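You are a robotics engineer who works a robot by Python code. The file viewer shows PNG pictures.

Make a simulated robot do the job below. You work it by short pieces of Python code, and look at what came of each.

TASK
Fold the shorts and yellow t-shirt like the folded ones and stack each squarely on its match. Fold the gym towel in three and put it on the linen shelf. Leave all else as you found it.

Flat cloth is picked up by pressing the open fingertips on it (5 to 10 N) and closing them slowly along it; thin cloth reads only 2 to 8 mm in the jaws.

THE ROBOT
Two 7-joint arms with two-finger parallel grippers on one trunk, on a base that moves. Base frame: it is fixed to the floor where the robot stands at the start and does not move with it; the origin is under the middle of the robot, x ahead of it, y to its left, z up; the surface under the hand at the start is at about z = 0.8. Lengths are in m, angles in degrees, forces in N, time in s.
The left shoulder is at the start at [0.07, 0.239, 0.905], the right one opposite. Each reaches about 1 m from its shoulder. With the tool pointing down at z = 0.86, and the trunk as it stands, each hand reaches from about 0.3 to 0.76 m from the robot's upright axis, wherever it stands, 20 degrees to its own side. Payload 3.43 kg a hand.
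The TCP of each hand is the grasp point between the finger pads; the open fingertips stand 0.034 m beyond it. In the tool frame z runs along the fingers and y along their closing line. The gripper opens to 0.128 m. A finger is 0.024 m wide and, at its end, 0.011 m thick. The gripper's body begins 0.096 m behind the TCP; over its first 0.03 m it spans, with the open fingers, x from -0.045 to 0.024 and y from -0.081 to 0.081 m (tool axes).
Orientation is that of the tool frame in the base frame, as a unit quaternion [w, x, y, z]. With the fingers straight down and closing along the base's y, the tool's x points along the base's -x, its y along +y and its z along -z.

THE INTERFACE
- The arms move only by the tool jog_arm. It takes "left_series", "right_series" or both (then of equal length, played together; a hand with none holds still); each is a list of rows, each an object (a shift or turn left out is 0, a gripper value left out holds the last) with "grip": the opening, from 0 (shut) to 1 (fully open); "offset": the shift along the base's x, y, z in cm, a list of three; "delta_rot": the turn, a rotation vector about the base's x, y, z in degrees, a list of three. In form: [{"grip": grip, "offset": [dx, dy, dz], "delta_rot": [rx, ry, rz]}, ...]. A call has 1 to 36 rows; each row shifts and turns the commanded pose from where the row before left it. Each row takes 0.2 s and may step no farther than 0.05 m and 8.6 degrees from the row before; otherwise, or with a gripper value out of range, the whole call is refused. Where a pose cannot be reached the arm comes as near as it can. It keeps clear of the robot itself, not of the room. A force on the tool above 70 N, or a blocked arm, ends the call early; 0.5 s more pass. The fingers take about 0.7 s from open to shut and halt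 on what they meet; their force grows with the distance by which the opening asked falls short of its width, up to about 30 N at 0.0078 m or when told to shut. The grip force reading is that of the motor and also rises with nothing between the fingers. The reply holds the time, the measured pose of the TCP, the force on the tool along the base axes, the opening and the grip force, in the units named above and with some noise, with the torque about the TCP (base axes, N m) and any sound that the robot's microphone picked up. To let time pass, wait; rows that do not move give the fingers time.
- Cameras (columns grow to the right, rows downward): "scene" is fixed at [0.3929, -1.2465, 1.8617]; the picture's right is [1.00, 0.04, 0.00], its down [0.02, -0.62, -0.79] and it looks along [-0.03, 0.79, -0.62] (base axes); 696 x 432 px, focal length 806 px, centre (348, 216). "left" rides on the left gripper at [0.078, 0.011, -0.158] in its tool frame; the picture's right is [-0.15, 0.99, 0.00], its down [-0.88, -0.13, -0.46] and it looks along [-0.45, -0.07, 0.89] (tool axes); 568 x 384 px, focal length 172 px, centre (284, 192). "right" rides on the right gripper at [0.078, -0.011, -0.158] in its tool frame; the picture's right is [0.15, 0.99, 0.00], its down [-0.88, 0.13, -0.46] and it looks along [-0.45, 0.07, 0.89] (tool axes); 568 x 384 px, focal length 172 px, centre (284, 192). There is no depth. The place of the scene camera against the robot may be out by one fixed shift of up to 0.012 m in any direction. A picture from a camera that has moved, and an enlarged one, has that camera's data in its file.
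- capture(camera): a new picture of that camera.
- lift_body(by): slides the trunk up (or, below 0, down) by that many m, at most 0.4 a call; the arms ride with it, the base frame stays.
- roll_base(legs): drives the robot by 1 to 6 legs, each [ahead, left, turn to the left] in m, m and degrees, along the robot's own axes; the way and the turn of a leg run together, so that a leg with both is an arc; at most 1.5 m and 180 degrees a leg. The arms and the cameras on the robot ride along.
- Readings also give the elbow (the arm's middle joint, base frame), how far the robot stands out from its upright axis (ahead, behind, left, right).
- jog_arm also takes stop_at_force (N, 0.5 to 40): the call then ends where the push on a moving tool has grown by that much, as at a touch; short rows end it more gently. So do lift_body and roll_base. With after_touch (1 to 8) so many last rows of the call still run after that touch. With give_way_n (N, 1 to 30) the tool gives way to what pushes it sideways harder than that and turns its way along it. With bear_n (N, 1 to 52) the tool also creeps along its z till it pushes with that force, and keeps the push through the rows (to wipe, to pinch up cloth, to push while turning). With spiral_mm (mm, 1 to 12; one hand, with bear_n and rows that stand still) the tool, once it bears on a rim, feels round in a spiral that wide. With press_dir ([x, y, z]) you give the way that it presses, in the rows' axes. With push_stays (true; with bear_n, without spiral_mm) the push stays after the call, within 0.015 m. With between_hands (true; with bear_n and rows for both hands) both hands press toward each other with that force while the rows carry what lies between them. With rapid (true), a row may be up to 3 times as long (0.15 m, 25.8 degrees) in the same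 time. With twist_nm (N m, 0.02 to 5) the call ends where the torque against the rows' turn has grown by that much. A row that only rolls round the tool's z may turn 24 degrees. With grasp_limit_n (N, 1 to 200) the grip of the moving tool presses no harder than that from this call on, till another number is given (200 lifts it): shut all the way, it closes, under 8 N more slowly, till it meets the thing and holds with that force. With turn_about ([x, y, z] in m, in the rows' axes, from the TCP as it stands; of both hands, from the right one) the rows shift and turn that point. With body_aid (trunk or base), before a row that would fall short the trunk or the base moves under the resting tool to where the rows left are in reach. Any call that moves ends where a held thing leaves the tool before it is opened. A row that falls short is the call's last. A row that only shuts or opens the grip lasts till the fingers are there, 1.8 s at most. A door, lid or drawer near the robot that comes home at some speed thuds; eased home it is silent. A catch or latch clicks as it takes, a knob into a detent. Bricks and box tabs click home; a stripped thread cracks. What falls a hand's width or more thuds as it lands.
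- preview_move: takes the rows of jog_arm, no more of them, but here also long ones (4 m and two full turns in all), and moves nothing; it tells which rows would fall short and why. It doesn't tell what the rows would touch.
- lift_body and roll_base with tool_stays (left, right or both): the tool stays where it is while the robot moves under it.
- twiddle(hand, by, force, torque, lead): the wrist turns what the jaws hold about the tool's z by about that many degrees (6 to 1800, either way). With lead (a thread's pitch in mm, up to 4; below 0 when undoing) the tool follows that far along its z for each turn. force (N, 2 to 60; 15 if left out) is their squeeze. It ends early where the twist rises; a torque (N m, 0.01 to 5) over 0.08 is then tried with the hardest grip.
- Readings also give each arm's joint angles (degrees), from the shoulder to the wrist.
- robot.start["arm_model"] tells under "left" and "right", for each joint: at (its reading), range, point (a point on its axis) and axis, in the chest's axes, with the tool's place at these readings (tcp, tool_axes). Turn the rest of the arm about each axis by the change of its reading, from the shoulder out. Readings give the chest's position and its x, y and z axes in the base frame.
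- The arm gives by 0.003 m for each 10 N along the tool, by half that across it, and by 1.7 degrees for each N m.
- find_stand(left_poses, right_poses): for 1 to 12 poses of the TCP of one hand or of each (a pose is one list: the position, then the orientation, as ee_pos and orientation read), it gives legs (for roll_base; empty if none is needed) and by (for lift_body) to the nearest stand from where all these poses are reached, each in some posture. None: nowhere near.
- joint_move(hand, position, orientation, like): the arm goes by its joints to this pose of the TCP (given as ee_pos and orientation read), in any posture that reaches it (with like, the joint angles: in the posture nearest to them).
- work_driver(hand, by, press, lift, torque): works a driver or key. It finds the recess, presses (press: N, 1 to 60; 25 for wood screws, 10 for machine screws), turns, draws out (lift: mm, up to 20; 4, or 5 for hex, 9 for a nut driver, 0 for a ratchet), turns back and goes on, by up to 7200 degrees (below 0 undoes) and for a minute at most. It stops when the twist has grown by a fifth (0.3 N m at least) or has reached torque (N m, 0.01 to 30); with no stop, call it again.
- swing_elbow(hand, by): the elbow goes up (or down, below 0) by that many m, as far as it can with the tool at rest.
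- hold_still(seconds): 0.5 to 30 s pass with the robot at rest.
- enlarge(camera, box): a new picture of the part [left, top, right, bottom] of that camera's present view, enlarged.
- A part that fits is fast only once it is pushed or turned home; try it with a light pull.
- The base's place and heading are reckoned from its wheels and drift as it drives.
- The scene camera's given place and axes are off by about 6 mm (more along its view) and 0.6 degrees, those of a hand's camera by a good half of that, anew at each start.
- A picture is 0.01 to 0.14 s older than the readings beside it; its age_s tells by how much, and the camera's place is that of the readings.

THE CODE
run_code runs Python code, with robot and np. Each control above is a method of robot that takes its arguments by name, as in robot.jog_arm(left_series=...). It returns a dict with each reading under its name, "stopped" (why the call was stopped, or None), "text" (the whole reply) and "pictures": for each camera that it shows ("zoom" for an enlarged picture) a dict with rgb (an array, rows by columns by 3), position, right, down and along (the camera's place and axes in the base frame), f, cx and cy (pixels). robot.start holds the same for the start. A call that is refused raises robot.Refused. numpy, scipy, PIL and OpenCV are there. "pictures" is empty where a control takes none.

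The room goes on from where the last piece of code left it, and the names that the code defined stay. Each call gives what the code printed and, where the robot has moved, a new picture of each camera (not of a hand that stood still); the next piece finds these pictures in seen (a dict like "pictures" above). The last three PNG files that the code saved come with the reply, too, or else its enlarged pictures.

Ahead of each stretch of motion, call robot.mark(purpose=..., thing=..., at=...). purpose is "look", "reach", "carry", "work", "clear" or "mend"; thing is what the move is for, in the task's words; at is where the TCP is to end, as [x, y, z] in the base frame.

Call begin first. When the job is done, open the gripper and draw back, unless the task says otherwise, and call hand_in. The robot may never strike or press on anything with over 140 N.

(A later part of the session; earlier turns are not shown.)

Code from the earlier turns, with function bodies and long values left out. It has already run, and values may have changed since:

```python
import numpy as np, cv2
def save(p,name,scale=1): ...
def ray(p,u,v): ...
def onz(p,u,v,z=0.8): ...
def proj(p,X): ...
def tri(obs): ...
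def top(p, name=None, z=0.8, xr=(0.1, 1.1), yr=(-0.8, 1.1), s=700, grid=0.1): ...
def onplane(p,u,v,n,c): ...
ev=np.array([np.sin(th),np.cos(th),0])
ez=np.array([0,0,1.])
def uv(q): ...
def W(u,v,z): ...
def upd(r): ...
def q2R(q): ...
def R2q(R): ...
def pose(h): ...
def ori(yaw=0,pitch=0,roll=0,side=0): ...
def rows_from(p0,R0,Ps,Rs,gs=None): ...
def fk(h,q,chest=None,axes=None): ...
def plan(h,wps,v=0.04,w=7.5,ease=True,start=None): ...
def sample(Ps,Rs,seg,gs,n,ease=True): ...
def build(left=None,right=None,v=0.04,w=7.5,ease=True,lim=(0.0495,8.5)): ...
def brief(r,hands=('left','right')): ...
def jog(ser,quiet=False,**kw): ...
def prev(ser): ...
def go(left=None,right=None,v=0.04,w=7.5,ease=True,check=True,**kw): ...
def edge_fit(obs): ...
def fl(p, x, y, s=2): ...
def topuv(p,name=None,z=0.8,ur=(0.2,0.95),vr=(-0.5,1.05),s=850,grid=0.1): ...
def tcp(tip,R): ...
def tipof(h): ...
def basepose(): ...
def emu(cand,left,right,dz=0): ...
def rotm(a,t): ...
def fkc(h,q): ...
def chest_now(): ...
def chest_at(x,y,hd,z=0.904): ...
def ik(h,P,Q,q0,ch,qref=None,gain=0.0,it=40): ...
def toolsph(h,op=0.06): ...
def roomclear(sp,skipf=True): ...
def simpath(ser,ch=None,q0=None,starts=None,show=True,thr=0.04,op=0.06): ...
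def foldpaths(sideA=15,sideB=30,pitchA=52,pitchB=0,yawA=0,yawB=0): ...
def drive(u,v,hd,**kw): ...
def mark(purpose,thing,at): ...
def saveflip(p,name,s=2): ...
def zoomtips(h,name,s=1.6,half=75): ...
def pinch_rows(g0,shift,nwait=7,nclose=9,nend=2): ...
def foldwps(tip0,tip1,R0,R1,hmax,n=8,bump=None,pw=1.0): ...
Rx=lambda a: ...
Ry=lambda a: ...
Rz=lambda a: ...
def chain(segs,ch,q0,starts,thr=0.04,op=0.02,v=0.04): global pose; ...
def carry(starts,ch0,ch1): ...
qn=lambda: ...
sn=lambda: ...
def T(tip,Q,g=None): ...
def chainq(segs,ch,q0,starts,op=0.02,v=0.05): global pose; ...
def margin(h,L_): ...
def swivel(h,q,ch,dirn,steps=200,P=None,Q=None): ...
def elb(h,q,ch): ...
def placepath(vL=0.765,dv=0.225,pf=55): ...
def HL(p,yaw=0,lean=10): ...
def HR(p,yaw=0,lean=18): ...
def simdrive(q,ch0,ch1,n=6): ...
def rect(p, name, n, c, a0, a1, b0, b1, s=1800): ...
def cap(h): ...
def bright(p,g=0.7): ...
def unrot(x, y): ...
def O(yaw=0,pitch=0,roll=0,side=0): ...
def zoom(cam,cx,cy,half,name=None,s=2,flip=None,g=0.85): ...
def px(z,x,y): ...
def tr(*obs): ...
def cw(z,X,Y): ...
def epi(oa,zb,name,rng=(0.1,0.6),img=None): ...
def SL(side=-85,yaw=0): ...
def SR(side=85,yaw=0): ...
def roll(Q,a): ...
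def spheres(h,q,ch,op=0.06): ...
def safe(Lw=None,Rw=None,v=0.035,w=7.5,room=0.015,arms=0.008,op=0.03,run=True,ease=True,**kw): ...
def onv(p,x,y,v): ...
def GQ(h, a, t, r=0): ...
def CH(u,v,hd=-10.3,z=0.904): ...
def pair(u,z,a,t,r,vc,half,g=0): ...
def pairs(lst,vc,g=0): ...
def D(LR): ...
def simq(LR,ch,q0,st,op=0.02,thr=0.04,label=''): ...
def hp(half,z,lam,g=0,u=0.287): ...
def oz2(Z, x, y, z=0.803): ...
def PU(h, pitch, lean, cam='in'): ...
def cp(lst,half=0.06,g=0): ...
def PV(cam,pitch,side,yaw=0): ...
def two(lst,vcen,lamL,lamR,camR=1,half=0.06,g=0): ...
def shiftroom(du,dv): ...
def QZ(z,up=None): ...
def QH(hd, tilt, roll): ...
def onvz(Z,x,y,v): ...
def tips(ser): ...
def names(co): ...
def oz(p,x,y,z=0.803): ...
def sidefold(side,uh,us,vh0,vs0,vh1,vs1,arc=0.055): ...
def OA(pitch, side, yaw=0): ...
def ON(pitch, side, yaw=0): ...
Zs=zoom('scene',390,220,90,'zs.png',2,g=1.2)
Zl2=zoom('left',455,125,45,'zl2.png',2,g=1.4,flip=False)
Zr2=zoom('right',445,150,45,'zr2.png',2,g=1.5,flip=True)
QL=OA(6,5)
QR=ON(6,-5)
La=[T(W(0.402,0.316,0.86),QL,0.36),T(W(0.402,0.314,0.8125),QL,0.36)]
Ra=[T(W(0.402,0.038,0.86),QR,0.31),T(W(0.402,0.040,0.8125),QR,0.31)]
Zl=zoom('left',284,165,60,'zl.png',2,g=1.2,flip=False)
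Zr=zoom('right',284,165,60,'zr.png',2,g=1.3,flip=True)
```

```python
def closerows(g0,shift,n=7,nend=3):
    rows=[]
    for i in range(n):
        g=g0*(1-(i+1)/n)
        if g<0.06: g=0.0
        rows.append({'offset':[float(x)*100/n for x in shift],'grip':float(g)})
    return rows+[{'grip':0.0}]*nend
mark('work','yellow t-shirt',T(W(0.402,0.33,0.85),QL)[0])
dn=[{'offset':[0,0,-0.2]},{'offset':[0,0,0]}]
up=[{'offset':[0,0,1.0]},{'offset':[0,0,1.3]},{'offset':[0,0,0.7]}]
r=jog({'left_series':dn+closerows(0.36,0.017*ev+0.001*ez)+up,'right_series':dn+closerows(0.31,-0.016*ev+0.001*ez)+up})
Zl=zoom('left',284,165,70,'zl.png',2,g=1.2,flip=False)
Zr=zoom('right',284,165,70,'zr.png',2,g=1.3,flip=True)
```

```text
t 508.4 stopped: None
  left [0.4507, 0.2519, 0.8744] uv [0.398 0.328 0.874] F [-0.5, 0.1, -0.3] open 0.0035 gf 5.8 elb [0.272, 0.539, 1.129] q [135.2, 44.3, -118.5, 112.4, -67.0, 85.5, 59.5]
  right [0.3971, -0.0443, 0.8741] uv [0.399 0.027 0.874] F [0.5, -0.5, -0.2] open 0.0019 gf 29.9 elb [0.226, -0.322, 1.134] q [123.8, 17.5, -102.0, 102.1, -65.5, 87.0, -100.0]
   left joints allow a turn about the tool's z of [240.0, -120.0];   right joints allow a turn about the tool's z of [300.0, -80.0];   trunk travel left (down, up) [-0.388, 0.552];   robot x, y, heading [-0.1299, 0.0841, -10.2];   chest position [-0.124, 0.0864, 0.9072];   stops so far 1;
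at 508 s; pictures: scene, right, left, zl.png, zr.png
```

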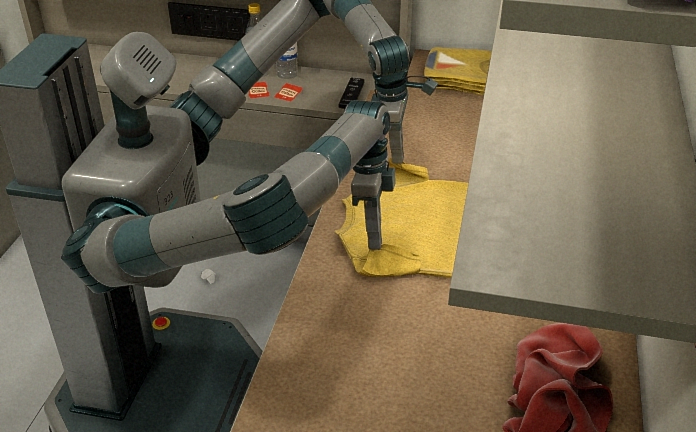

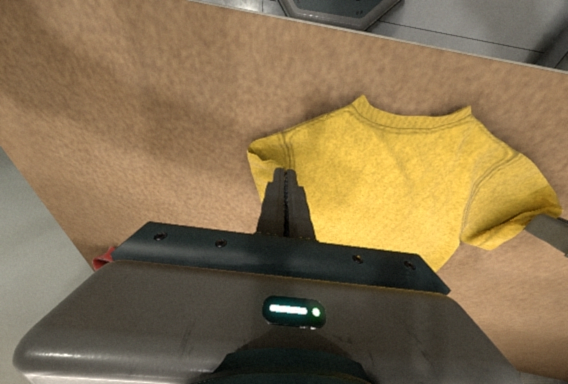

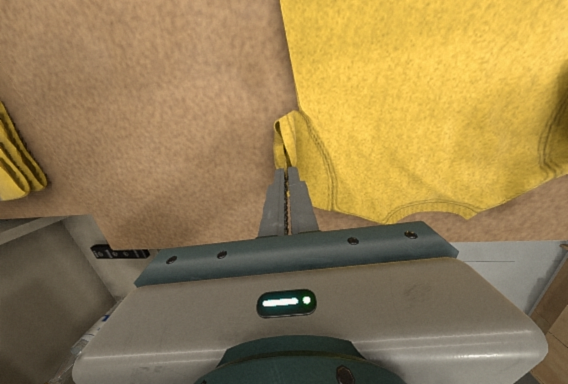

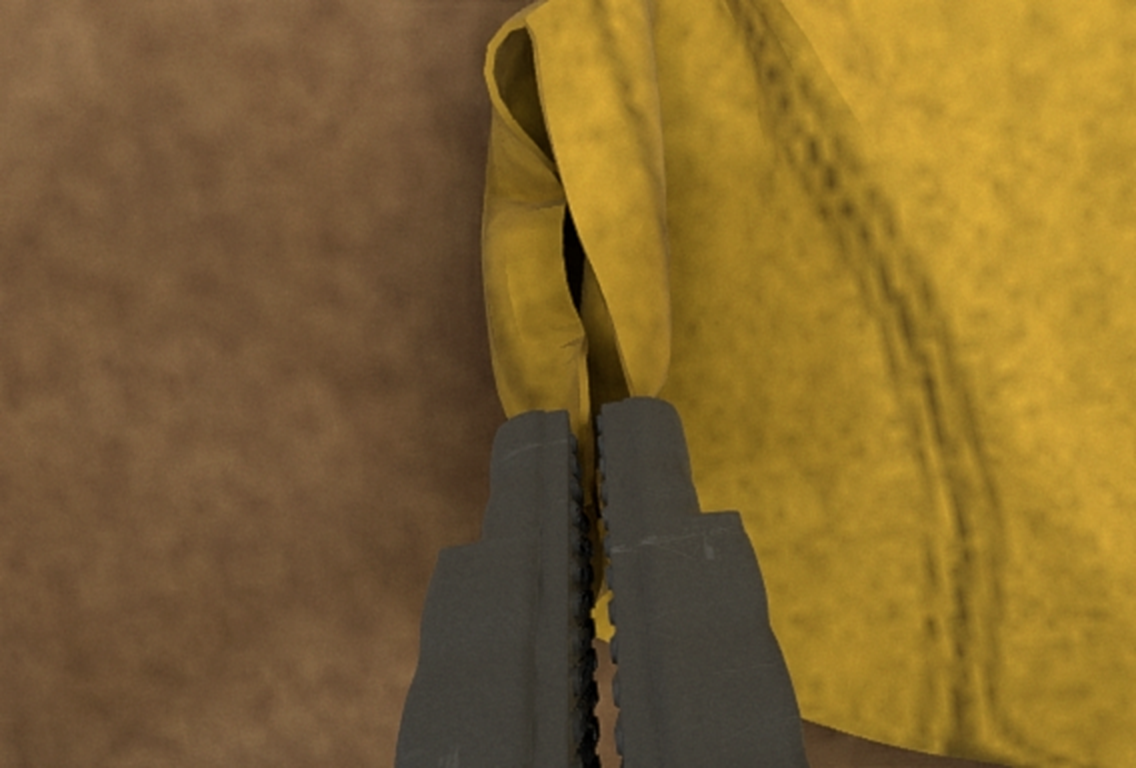

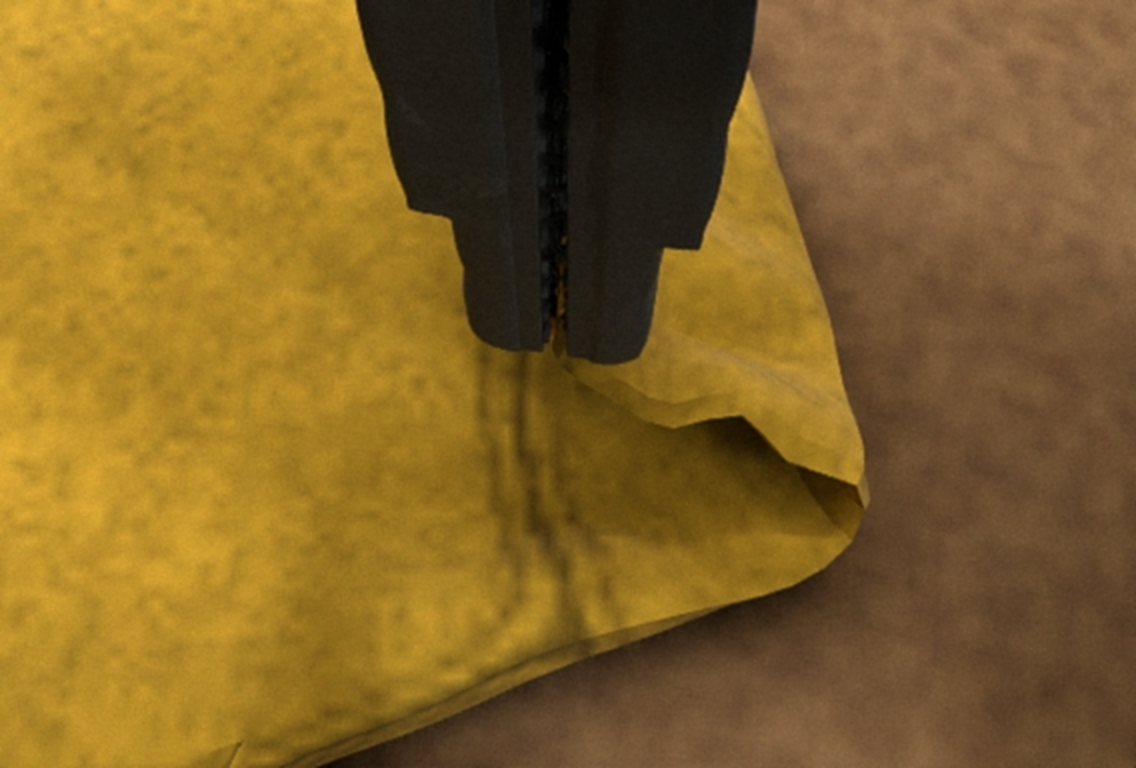

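```python
Ra=[T(W(0.402,0.035,0.885),ON(6,-3),0),T(W(0.402,0.085,0.915),ON(6,0),0),T(W(0.402,0.15,0.885),ON(6,0),0),T(W(0.402,0.187,0.83),ON(6,0),0)]
La=[T(W(0.402,0.345,0.85),OA(6,-8),0),T(W(0.402,0.355,0.855),OA(6,-15),0),T(W(0.402,0.358,0.858),OA(6,-18),0),T(W(0.402,0.36,0.86),OA(6,-18),0)]
mark('work','yellow t-shirt',Ra[-1][0])
r=safe(La,Ra,v=0.025,room=0.0)
pl=cap('left');topuv(pl,'tl.png',0.808,(0.25,0.8),(-0.1,0.45),1600,0.05)
Zs=zoom('scene',390,220,90,'zs.png',2,g=1.2)
```

```text
clear: {} arms 0.058 10 ikerr {'left': np.float64(0.0), 'right': np.float64(0.0)}
  end q left [ 132.   59. -114.  107.  -58.   80.   44.]
  end q right [ 121.   -0. -100.   87.  -64.   82.  -97.]
rows 11 margins {'left': (29, 3), 'right': (23, 2)}
t 511.0 stopped: None
  left [0.4589, 0.2929, 0.8916] uv [0.399 0.37  0.892] F [-0.2, -0.4, -0.6] open 0.0032 gf 5.3 elb [0.231, 0.625, 1.063] q [133.3, 59.8, -114.3, 107.9, -57.8, 79.9, 44.0]
  right [0.4259, 0.1124, 0.8635] uv [0.399 0.187 0.864] F [0.4, -0.2, -0.4] open 0.0019 gf 29.8 elb [0.266, -0.196, 1.126] q [121.4, -0.2, -100.1, 87.0, -63.9, 81.9, -96.9]
   left joints allow a turn about the tool's z of [220.0, -140.0];   right joints allow a turn about the tool's z of [210.0, -80.0];   trunk travel left (down, up) [-0.388, 0.552];   robot x, y, heading [-0.1299, 0.0841, -10.2];   chest position [-0.1238, 0.0873, 0.9072];   stops so far 1;
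at 511 s; pictures: scene, right, left, tl.png, zs.png
```

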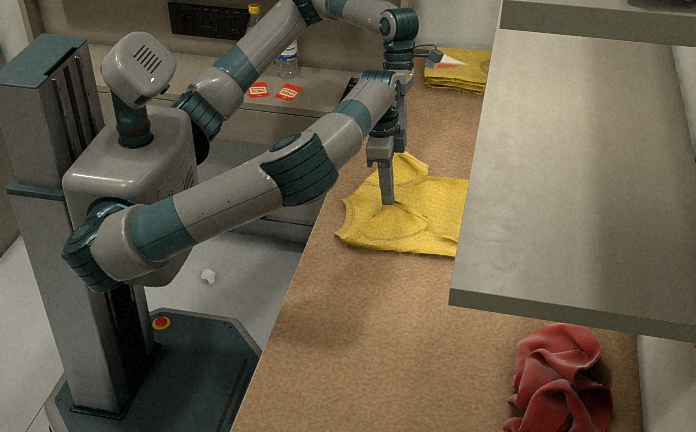

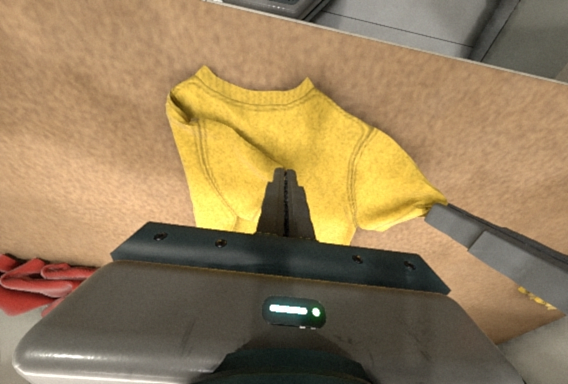

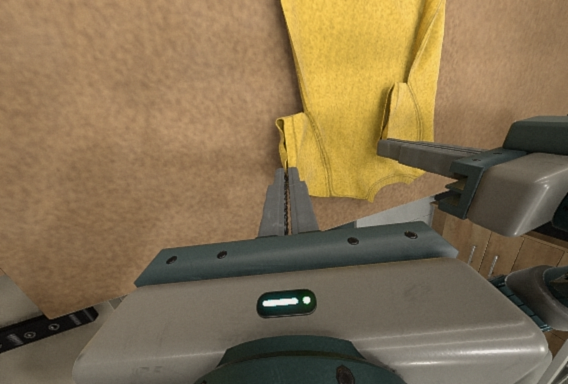

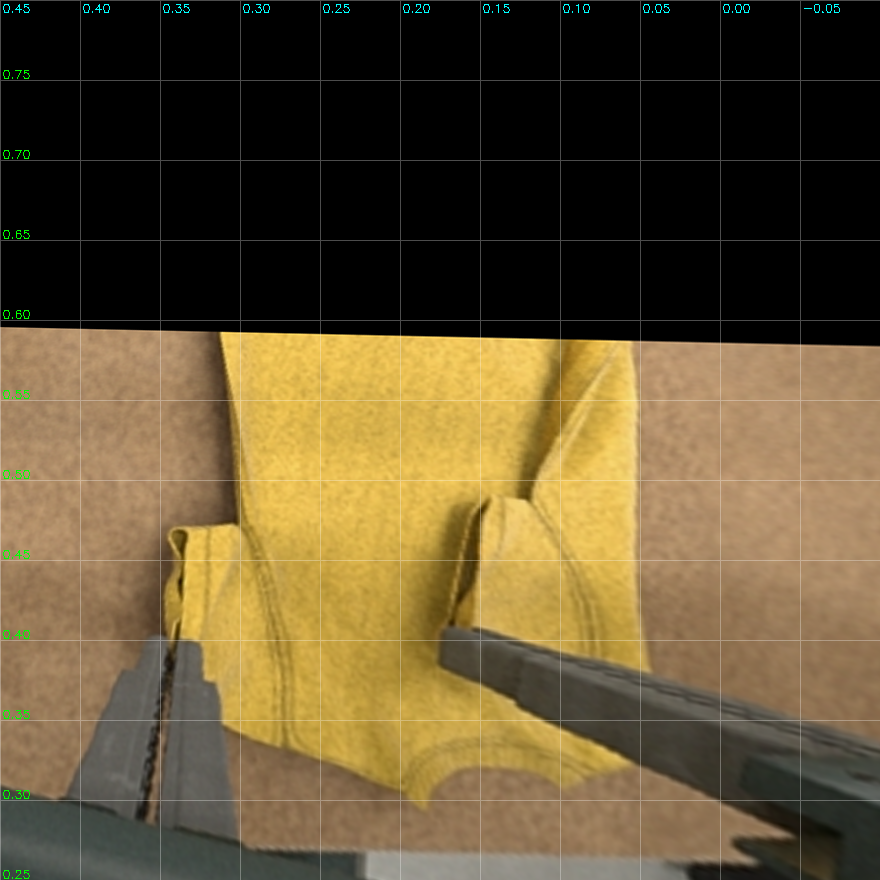

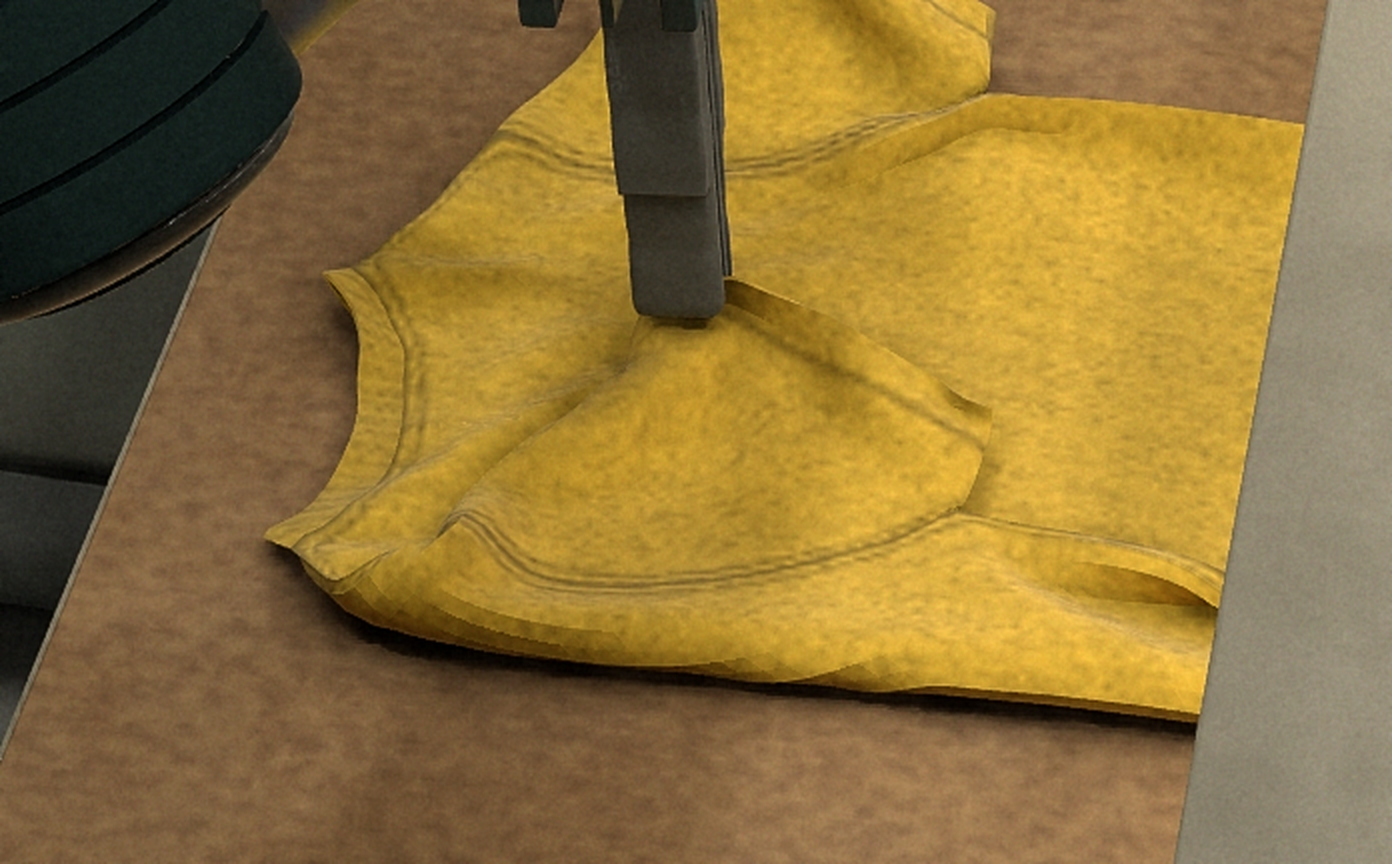

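```python
pr=cap('right');topuv(pr,'tr.png',0.810,(0.25,0.8),(-0.1,0.45),1600,0.05)
print([oz2(Zs,x,y,0.803).tolist() for x,y in [(400,640),(600,668),(900,692),(1190,720)]])
```

```text
[[0.344, 0.064, 0.803], [0.398, 0.064, 0.803], [0.476, 0.072, 0.803], [0.551, 0.077, 0.803]]
at 511 s; pictures: tr.png
```

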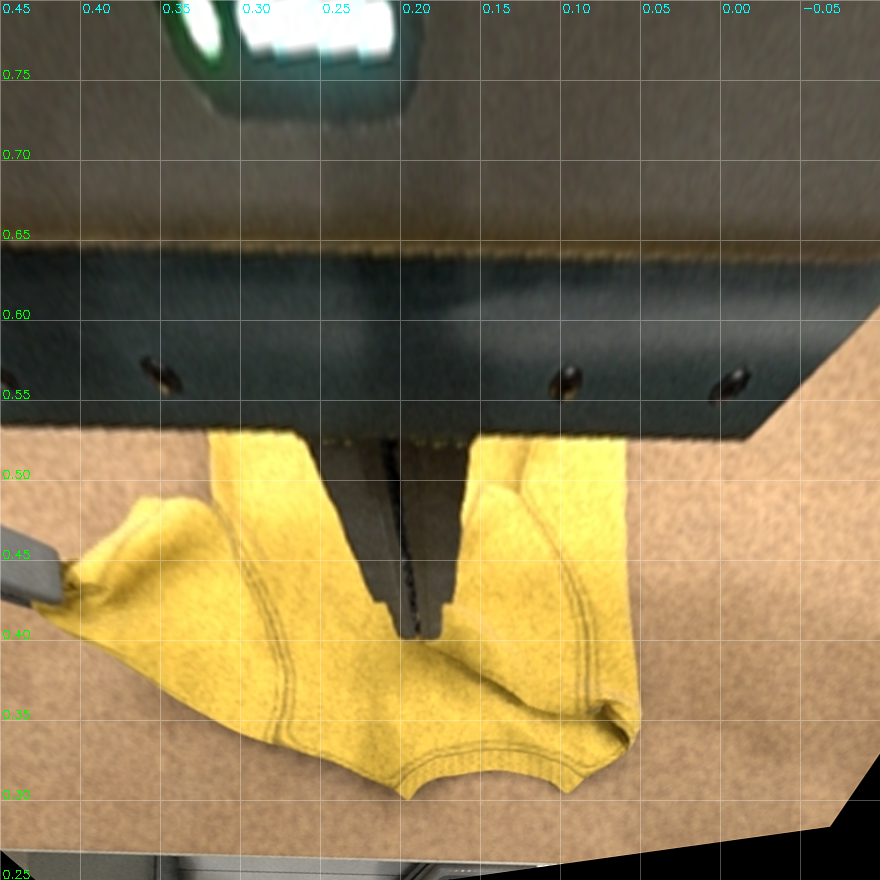

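```python
mark('work','yellow t-shirt',T(W(0.402,0.194,0.821),ON(6,0))[0])
Ra=[T(W(0.402,0.194,0.821),ON(6,0),0)]
ser=build(None,Ra,v=0.01,ease=False)
ser['right_series']+=[{'grip':0.14},{'offset':list(0.8*ev),'grip':0.14},{'offset':list(0.9*ev+0.3*ez),'grip':0.14},{'offset':list(0.3*ev+2*ez),'grip':0.14}]
r=jog(ser,quiet=True)
Ra=[T(W(0.42,0.15,0.89),ON(12,3),0.2),T(W(0.50,0.05,0.91),ON(30,5),0.31),T(W(0.60,0.0,0.90),ON(40,7),0.31),T(W(0.68,-0.005,0.88),ON(42,7),0.31),T(W(0.71,-0.005,0.87),ON(42,7),0.31)]
La=[T(W(0.402,0.35,0.87),OA(6,-16),0),T(W(0.402,0.30,0.905),OA(6,-8),0),T(W(0.402,0.21,0.918),OA(6,-2),0),T(W(0.402,0.135,0.888),OA(6,0),0),T(W(0.402,0.099,0.835),OA(6,0),0)]
mark('work','yellow t-shirt',La[-1][0])
r=safe(La,Ra,v=0.03,room=0.0)
pl=cap('left');topuv(pl,'tl.png',0.812,(0.25,0.8),(-0.1,0.45),1600,0.05)
pr=cap('right');topuv(pr,'tr.png',0.808,(0.25,0.8),(-0.1,0.45),1600,0.05)
```

```text
clear: {('right', 'shelf'): (0.034, 'row', 16, 'sph', 27)} arms 0.043 0 ikerr {'left': np.float64(0.0), 'right': np.float64(0.0)}
  end q left [ 131.   18. -114.  104.  -59.   73.   74.]
  end q right [ 115.   20. -107.   78.  -99.   58. -118.]
rows 17 margins {'left': (31, 6), 'right': (21, 2)}
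t 517.9 stopped: None
  left [0.4091, 0.0259, 0.8689] uv [0.398 0.099 0.869] F [-0.8, 0.0, 0.8] open 0.0032 gf 5.0 elb [0.317, 0.356, 1.175] q [131.9, 18.4, -113.3, 104.9, -58.8, 73.2, 74.7]
  right [0.6747, -0.1312, 0.8954] uv [ 0.687 -0.008  0.895] F [1.0, -1.2, -1.5] open 0.0378 gf 0.1 elb [0.248, -0.343, 1.077] q [115.6, 19.6, -107.7, 78.4, -98.0, 58.3, -117.8]
   left joints allow a turn about the tool's z of [260.0, -120.0];   right joints allow a turn about the tool's z of [330.0, -50.0];   trunk travel left (down, up) [-0.388, 0.552];   robot x, y, heading [-0.1299, 0.0841, -10.2];   chest position [-0.1236, 0.0854, 0.9069];   stops so far 1;
at 518 s; pictures: scene, right, left, tl.png, tr.png
```

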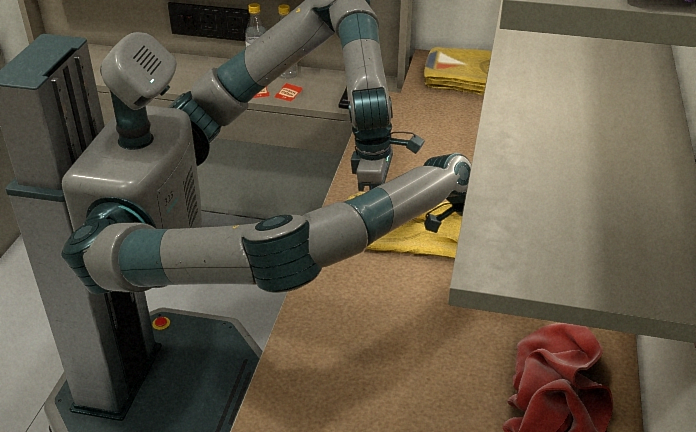

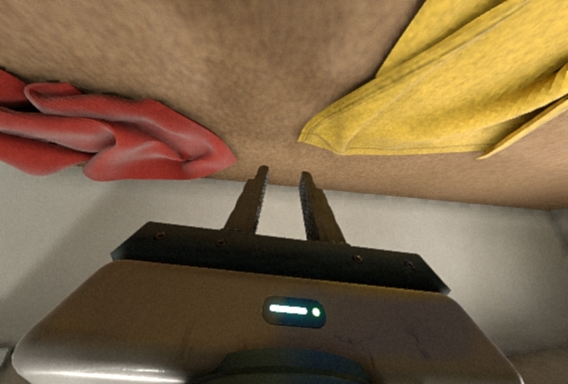

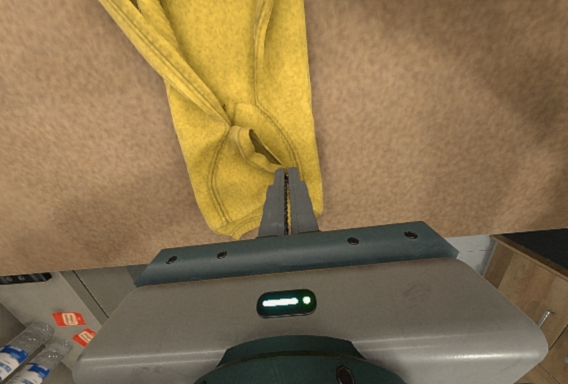

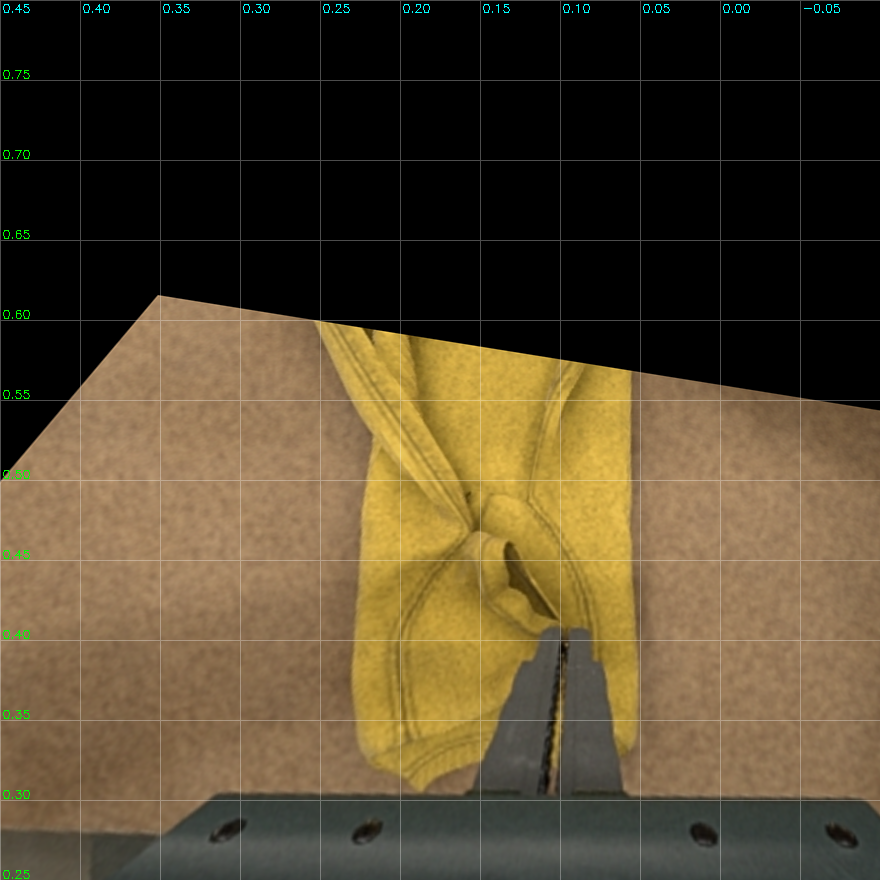

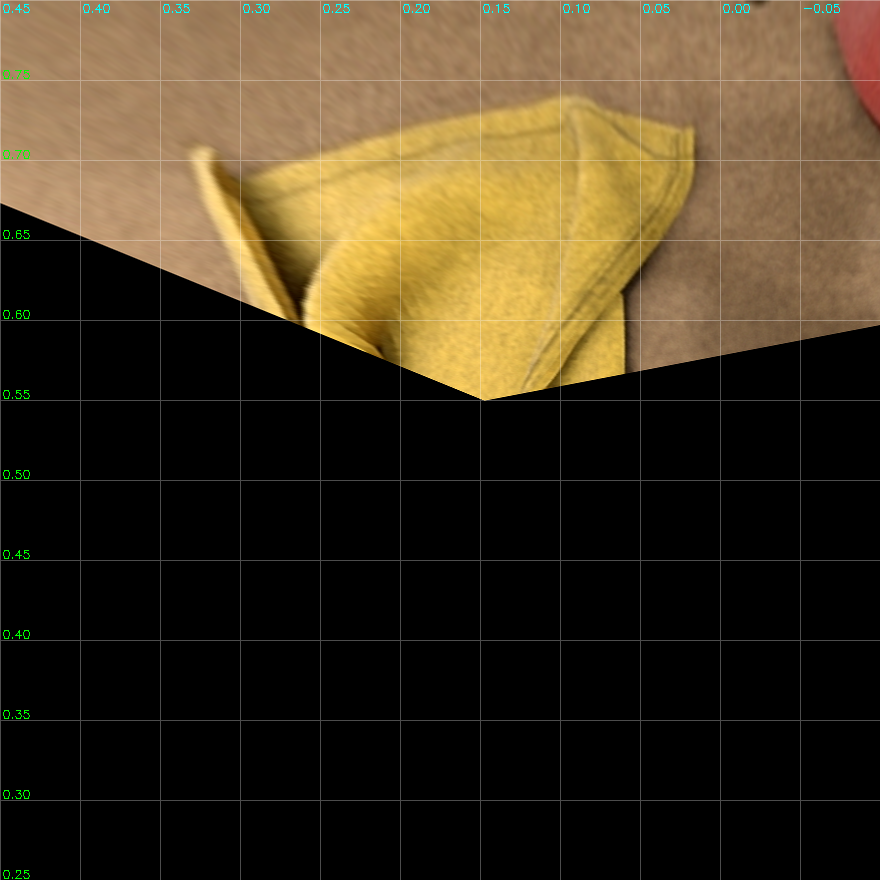

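```python
La=[T(W(0.404,0.101,0.828),OA(6,0),0)]
ser=build(La,None,v=0.01,ease=False)
ser['left_series']+=[{'grip':0.14},{'offset':list(-0.8*ev),'grip':0.14},{'offset':list(-0.9*ev+0.3*ez),'grip':0.14},{'offset':list(-0.3*ev+2*ez),'grip':0.14}]
r=jog(ser,quiet=True)
La=[T(W(0.42,0.14,0.895),OA(12,-3),0.2),T(W(0.52,0.25,0.915),OA(30,-5),0.31),T(W(0.65,0.30,0.885),OA(42,-7),0.31)]
mark('reach','yellow t-shirt',La[-1][0])
r=safe(La,None,v=0.035,room=0.0)
pl=cap('left');topuv(pl,'tl.png',0.81,(0.3,0.85),(-0.1,0.45),1600,0.05)
Zl=zoom('left',310,170,110,'zl.png',2,g=1.2,flip=False)
Zr=zoom('right',420,100,145,'zr.png',2,g=1.3,flip=True)
```

```text
clear: {('left', 'shelf'): (0.027, 'row', 10, 'sph', 28)} arms 0.045 0 ikerr {'left': np.float64(0.0)}
  end q left [ 126.   40. -119.   95.  -93.   52.   55.]
rows 12 margins {'left': (28, 3)}
t 523.1 stopped: None
  left [0.6725, 0.1879, 0.9093] uv [0.628 0.305 0.909] F [-0.6, 0.6, 1.0] open 0.039 gf 0.0 elb [0.311, 0.511, 1.101] q [126.9, 40.8, -118.9, 95.4, -93.4, 52.5, 55.8]
   left joints allow a turn about the tool's z of [220.0, -110.0];   trunk travel left (down, up) [-0.388, 0.552];   robot x, y, heading [-0.1299, 0.0841, -10.2];   chest position [-0.1234, 0.0861, 0.9076];   stops so far 1;
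at 523 s; pictures: scene, left, tl.png, zl.png, zr.png
```

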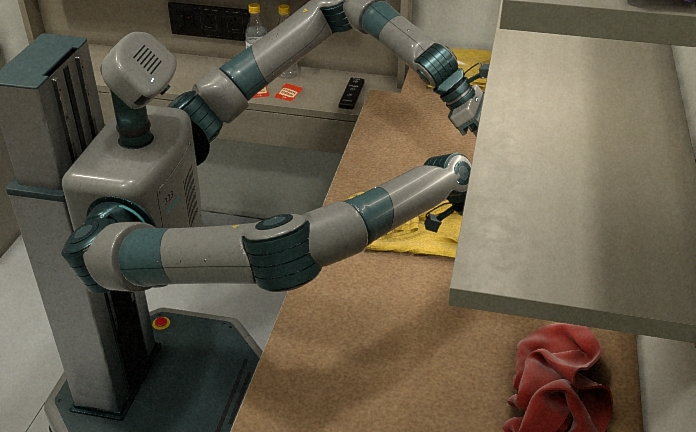

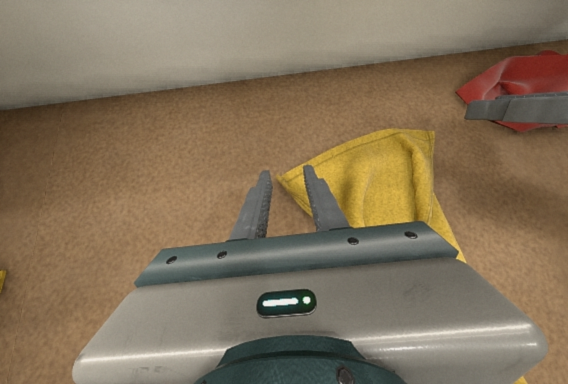

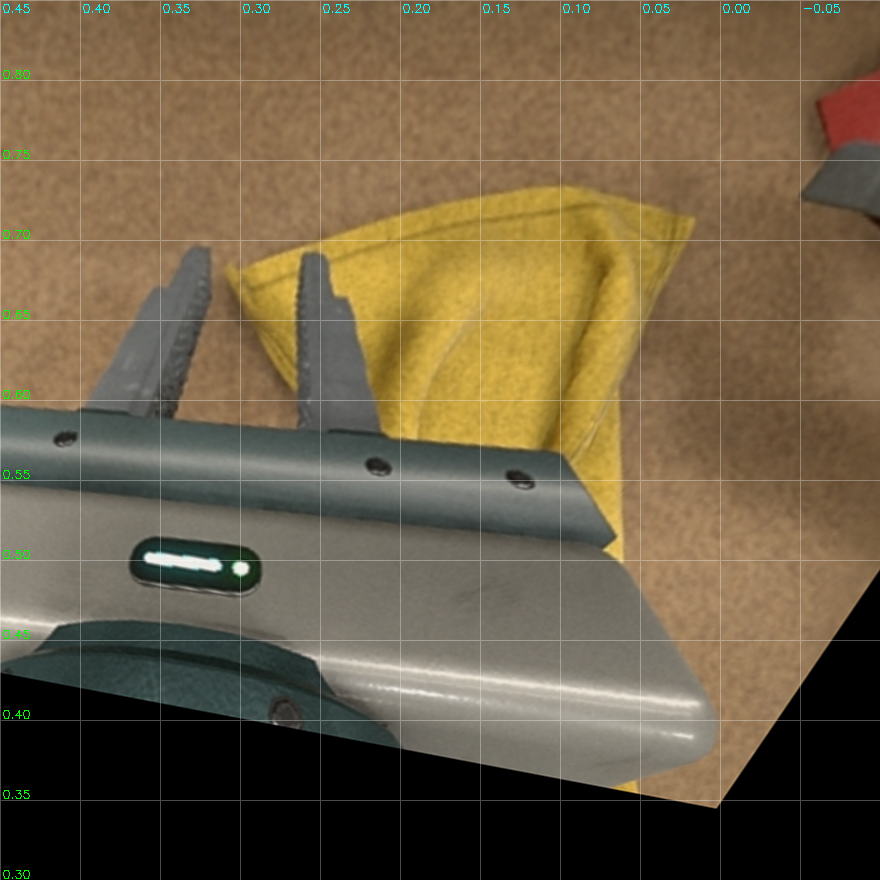

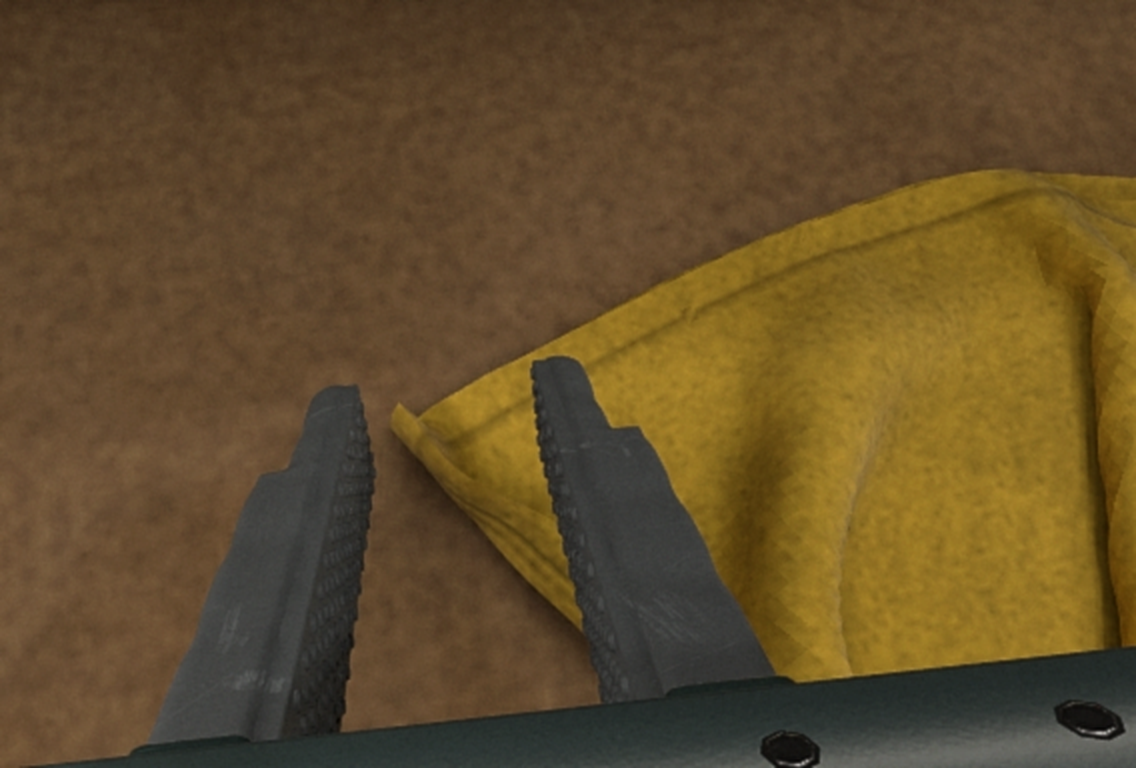

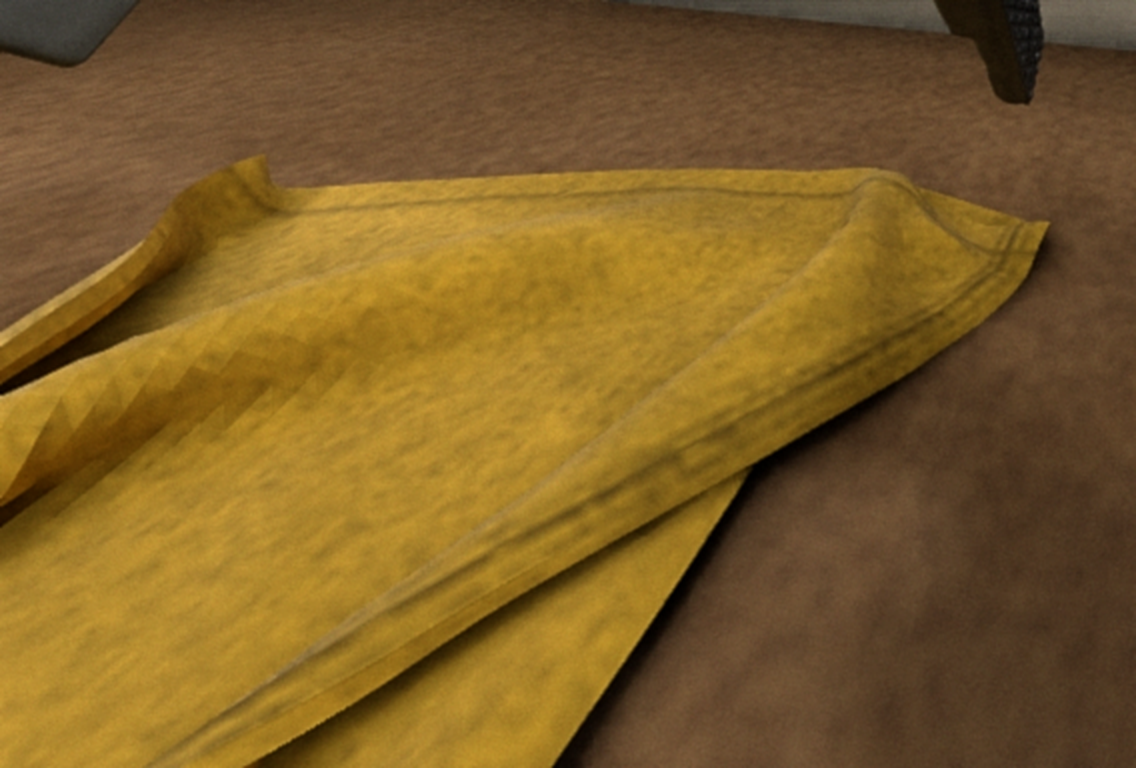

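```python
print('L',tr((Zl,398,405),(Zr,262,157)),'Lseam',oz2(Zl,480,520,0.812),'R',oz2(Zr,1047,222,0.804),oz2(Zr,1020,285,0.804),oz(pl,434,131,0.804))
QL=OA(40,-6,14);QR=ON(40,6,-12)
def side_vec(Q,sgn):
    y=Q.apply([0,1,0]);y=y-y[2]*ez;y/=np.linalg.norm(y)
    return y if (y@ev)*sgn>0 else -y
La=[T(W(0.668,0.292,0.85),QL,0.28),T(W(0.668,0.292,0.815),QL,0.28)]
Ra=[T(W(0.70,0.027,0.85),QR,0.28),T(W(0.703,0.027,0.815),QR,0.28)]
mark('reach','yellow t-shirt',La[-1][0])
r=safe(La,Ra,v=0.025,room=-0.01)
Zl=zoom('left',284,165,60,'zl.png',2,g=1.1,flip=False)
Zr=zoom('right',284,160,60,'zr.png',2,g=1.1,flip=True)
```

```text
L (array([0.68 , 0.307, 0.825]), array([0., 0.])) Lseam [0.643 0.289 0.812] R [0.725 0.019 0.804] [0.692 0.019 0.804] [0.717 0.009 0.804]
clear: {('left', 'shelf'): (0.038, 'row', 0, 'sph', 28), ('right', 'shelf'): (0.035, 'row', 0, 'sph', 27)} arms 0.088 2 ikerr {'left': np.float64(0.0), 'right': np.float64(0.0)}
  end q left [ 122.   32. -124.   93. -103.   56.   79.]
  end q right [ 113.   12. -112.   77. -103.   64.  -99.]
rows 5 margins {'left': (23, 3), 'right': (35, 2)}
t 525.3 stopped: None
  left [0.6872, 0.169, 0.8408] uv [0.646 0.289 0.841] F [-0.1, 0.2, 1.4] open 0.0358 gf 0.1 elb [0.341, 0.456, 1.096] q [123.0, 32.8, -123.8, 94.4, -102.7, 55.9, 78.6]
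  right [0.6749, -0.0959, 0.841] uv [0.681 0.026 0.841] F [1.7, -0.6, -1.1] open 0.0349 gf 0.2 elb [0.276, -0.291, 1.066] q [113.5, 11.8, -111.6, 77.2, -103.2, 64.0, -99.0]
   left joints allow a turn about the tool's z of [250.0, -100.0];   right joints allow a turn about the tool's z of [300.0, -70.0];   trunk travel left (down, up) [-0.388, 0.552];   robot x, y, heading [-0.1299, 0.0841, -10.2];   chest position [-0.1232, 0.086, 0.9063];   stops so far 1;
at 525 s; pictures: scene, right, left, zl.png, zr.png
```

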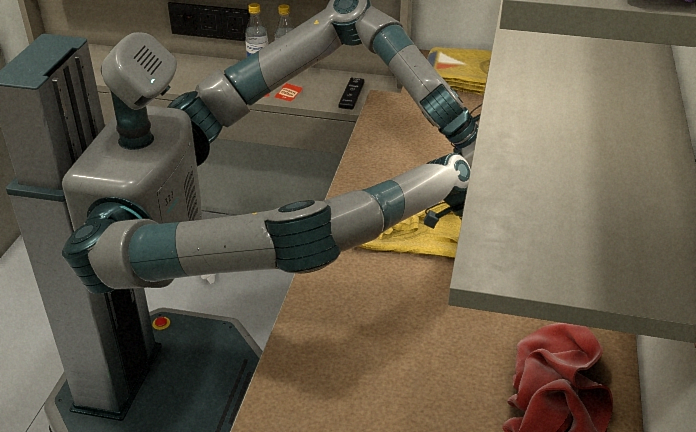

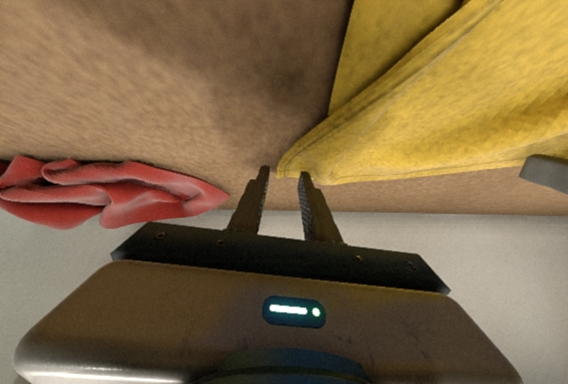

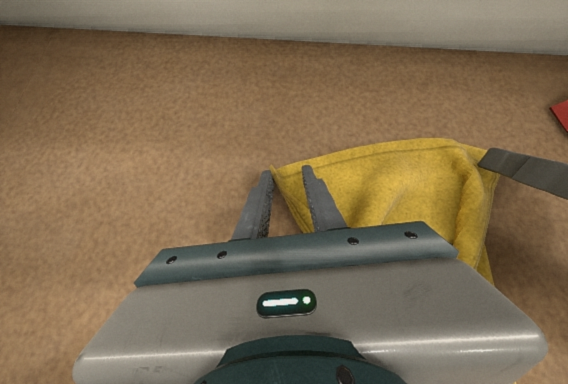

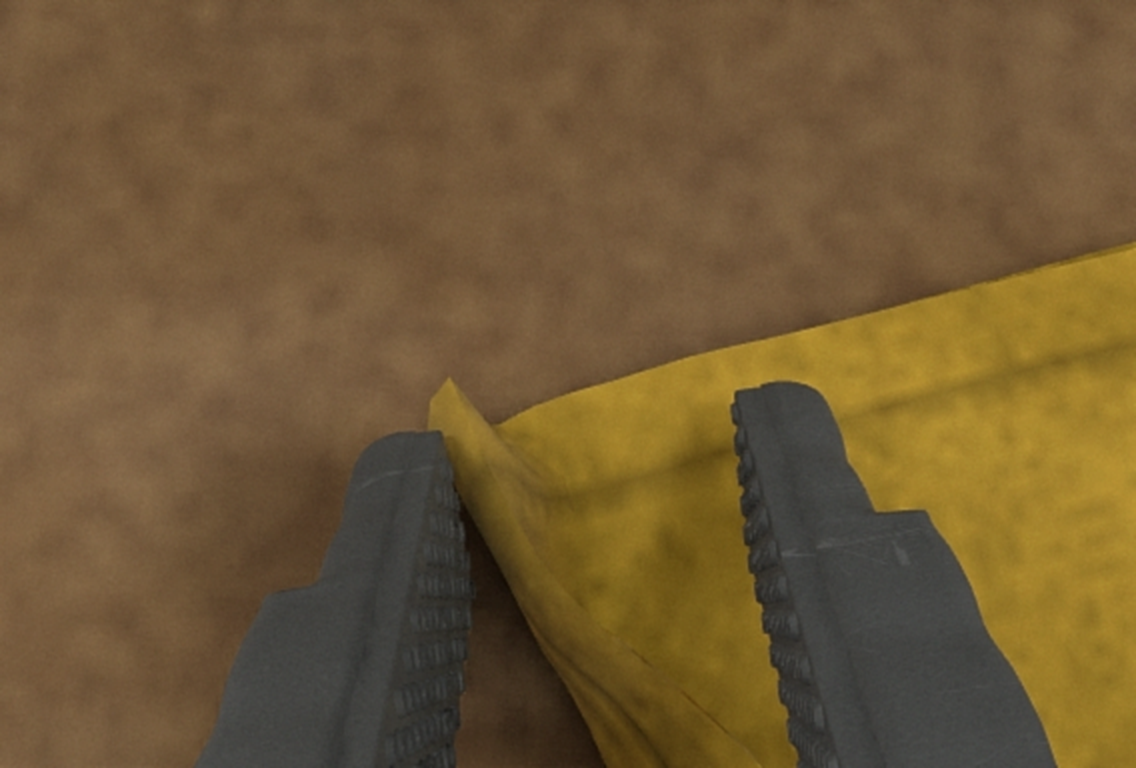

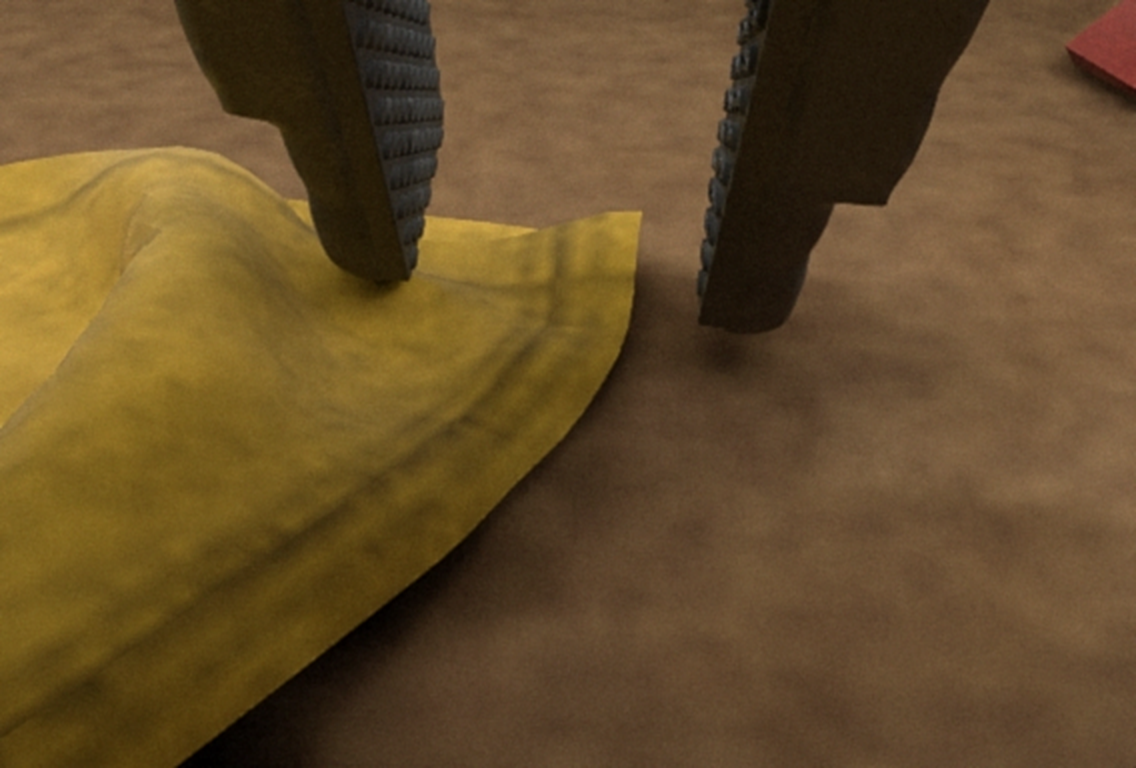

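```python
def prow(g0,shift,nwait=5,n=7,nend=3):
    return [{'offset':[0,0,0]} for _ in range(nwait)]+closerows(g0,shift,n,nend)
mark('work','yellow t-shirt',T(W(0.70,0.30,0.85),QL)[0])
r=jog({'left_series':prow(0.28,side_vec(QL,-1)*0.014),'right_series':prow(0.28,side_vec(QR,1)*0.014)},bear_n=6,press_dir=[0,0,-1])
print(uv(tipof('left')),uv(tipof('right')))
La=[T(W(0.685,0.288,0.83),OA(40,-4,10),0),T(W(0.715,0.292,0.845),OA(42,-4,4),0)]
Ra=[T(W(0.712,0.033,0.83),ON(40,4,-8),0),T(W(0.725,0.028,0.845),ON(42,4,-4),0)]
r=safe(La,Ra,v=0.02,room=-0.01)
Zl=zoom('left',340,170,150,'zl.png',2,g=1.1,flip=False)
Zr=zoom('right',400,110,160,'zr.png',2,g=1.1,flip=True)
```

```text
t 528.6 stopped: None
  left [0.6865, 0.1551, 0.8352] uv [0.648 0.275 0.835] F [-0.6, 2.8, 6.3] open 0.0029 gf 13.7 elb [0.348, 0.444, 1.093] q [121.9, 31.2, -123.3, 93.9, -103.5, 56.3, 80.4]
  right [0.6788, -0.0846, 0.8348] uv [0.683 0.038 0.835] F [0.8, -4.9, 6.3] open 0.0026 gf 11.0 elb [0.282, -0.278, 1.06] q [112.7, 10.0, -111.7, 75.6, -103.8, 64.2, -98.4]
   left joints allow a turn about the tool's z of [250.0, -100.0];   right joints allow a turn about the tool's z of [300.0, -70.0];   trunk travel left (down, up) [-0.388, 0.552];   robot x, y, heading [-0.1299, 0.0841, -10.2];   chest position [-0.1246, 0.0861, 0.9064];   stops so far 1;
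[0.67  0.277 0.809] [0.705 0.037 0.809]
clear: {} arms 0.068 0 ikerr {'left': np.float64(0.0), 'right': np.float64(0.0)}
  end q left [ 120.   31. -121.   83.  -96.   51.   59.]
  end q right [ 113.   12. -110.   72. -101.   61. -111.]
rows 5 margins {'left': (24, 3), 'right': (33, 2)}
t 530.1 stopped: None
  left [0.7341, 0.1643, 0.8668] uv [0.693 0.293 0.867] F [-0.5, 0.4, 1.3] open 0.0026 gf 13.7 elb [0.351, 0.449, 1.083] q [120.3, 32.1, -120.1, 83.8, -97.4, 52.0, 59.6]
  right [0.6961, -0.0965, 0.8668] uv [0.702 0.03  0.867] F [1.4, -0.4, -1.7] open 0.0026 gf 11.3 elb [0.276, -0.29, 1.066] q [113.5, 11.7, -109.6, 72.3, -101.1, 61.6, -110.9]
   left joints allow a turn about the tool's z of [230.0, -110.0];   right joints allow a turn about the tool's z of [310.0, -60.0];   trunk travel left (down, up) [-0.388, 0.552];   robot x, y, heading [-0.1299, 0.0841, -10.2];   chest position [-0.123, 0.0861, 0.9063];   stops so far 1;
at 530 s; pictures: scene, right, left, zl.png, zr.png
```

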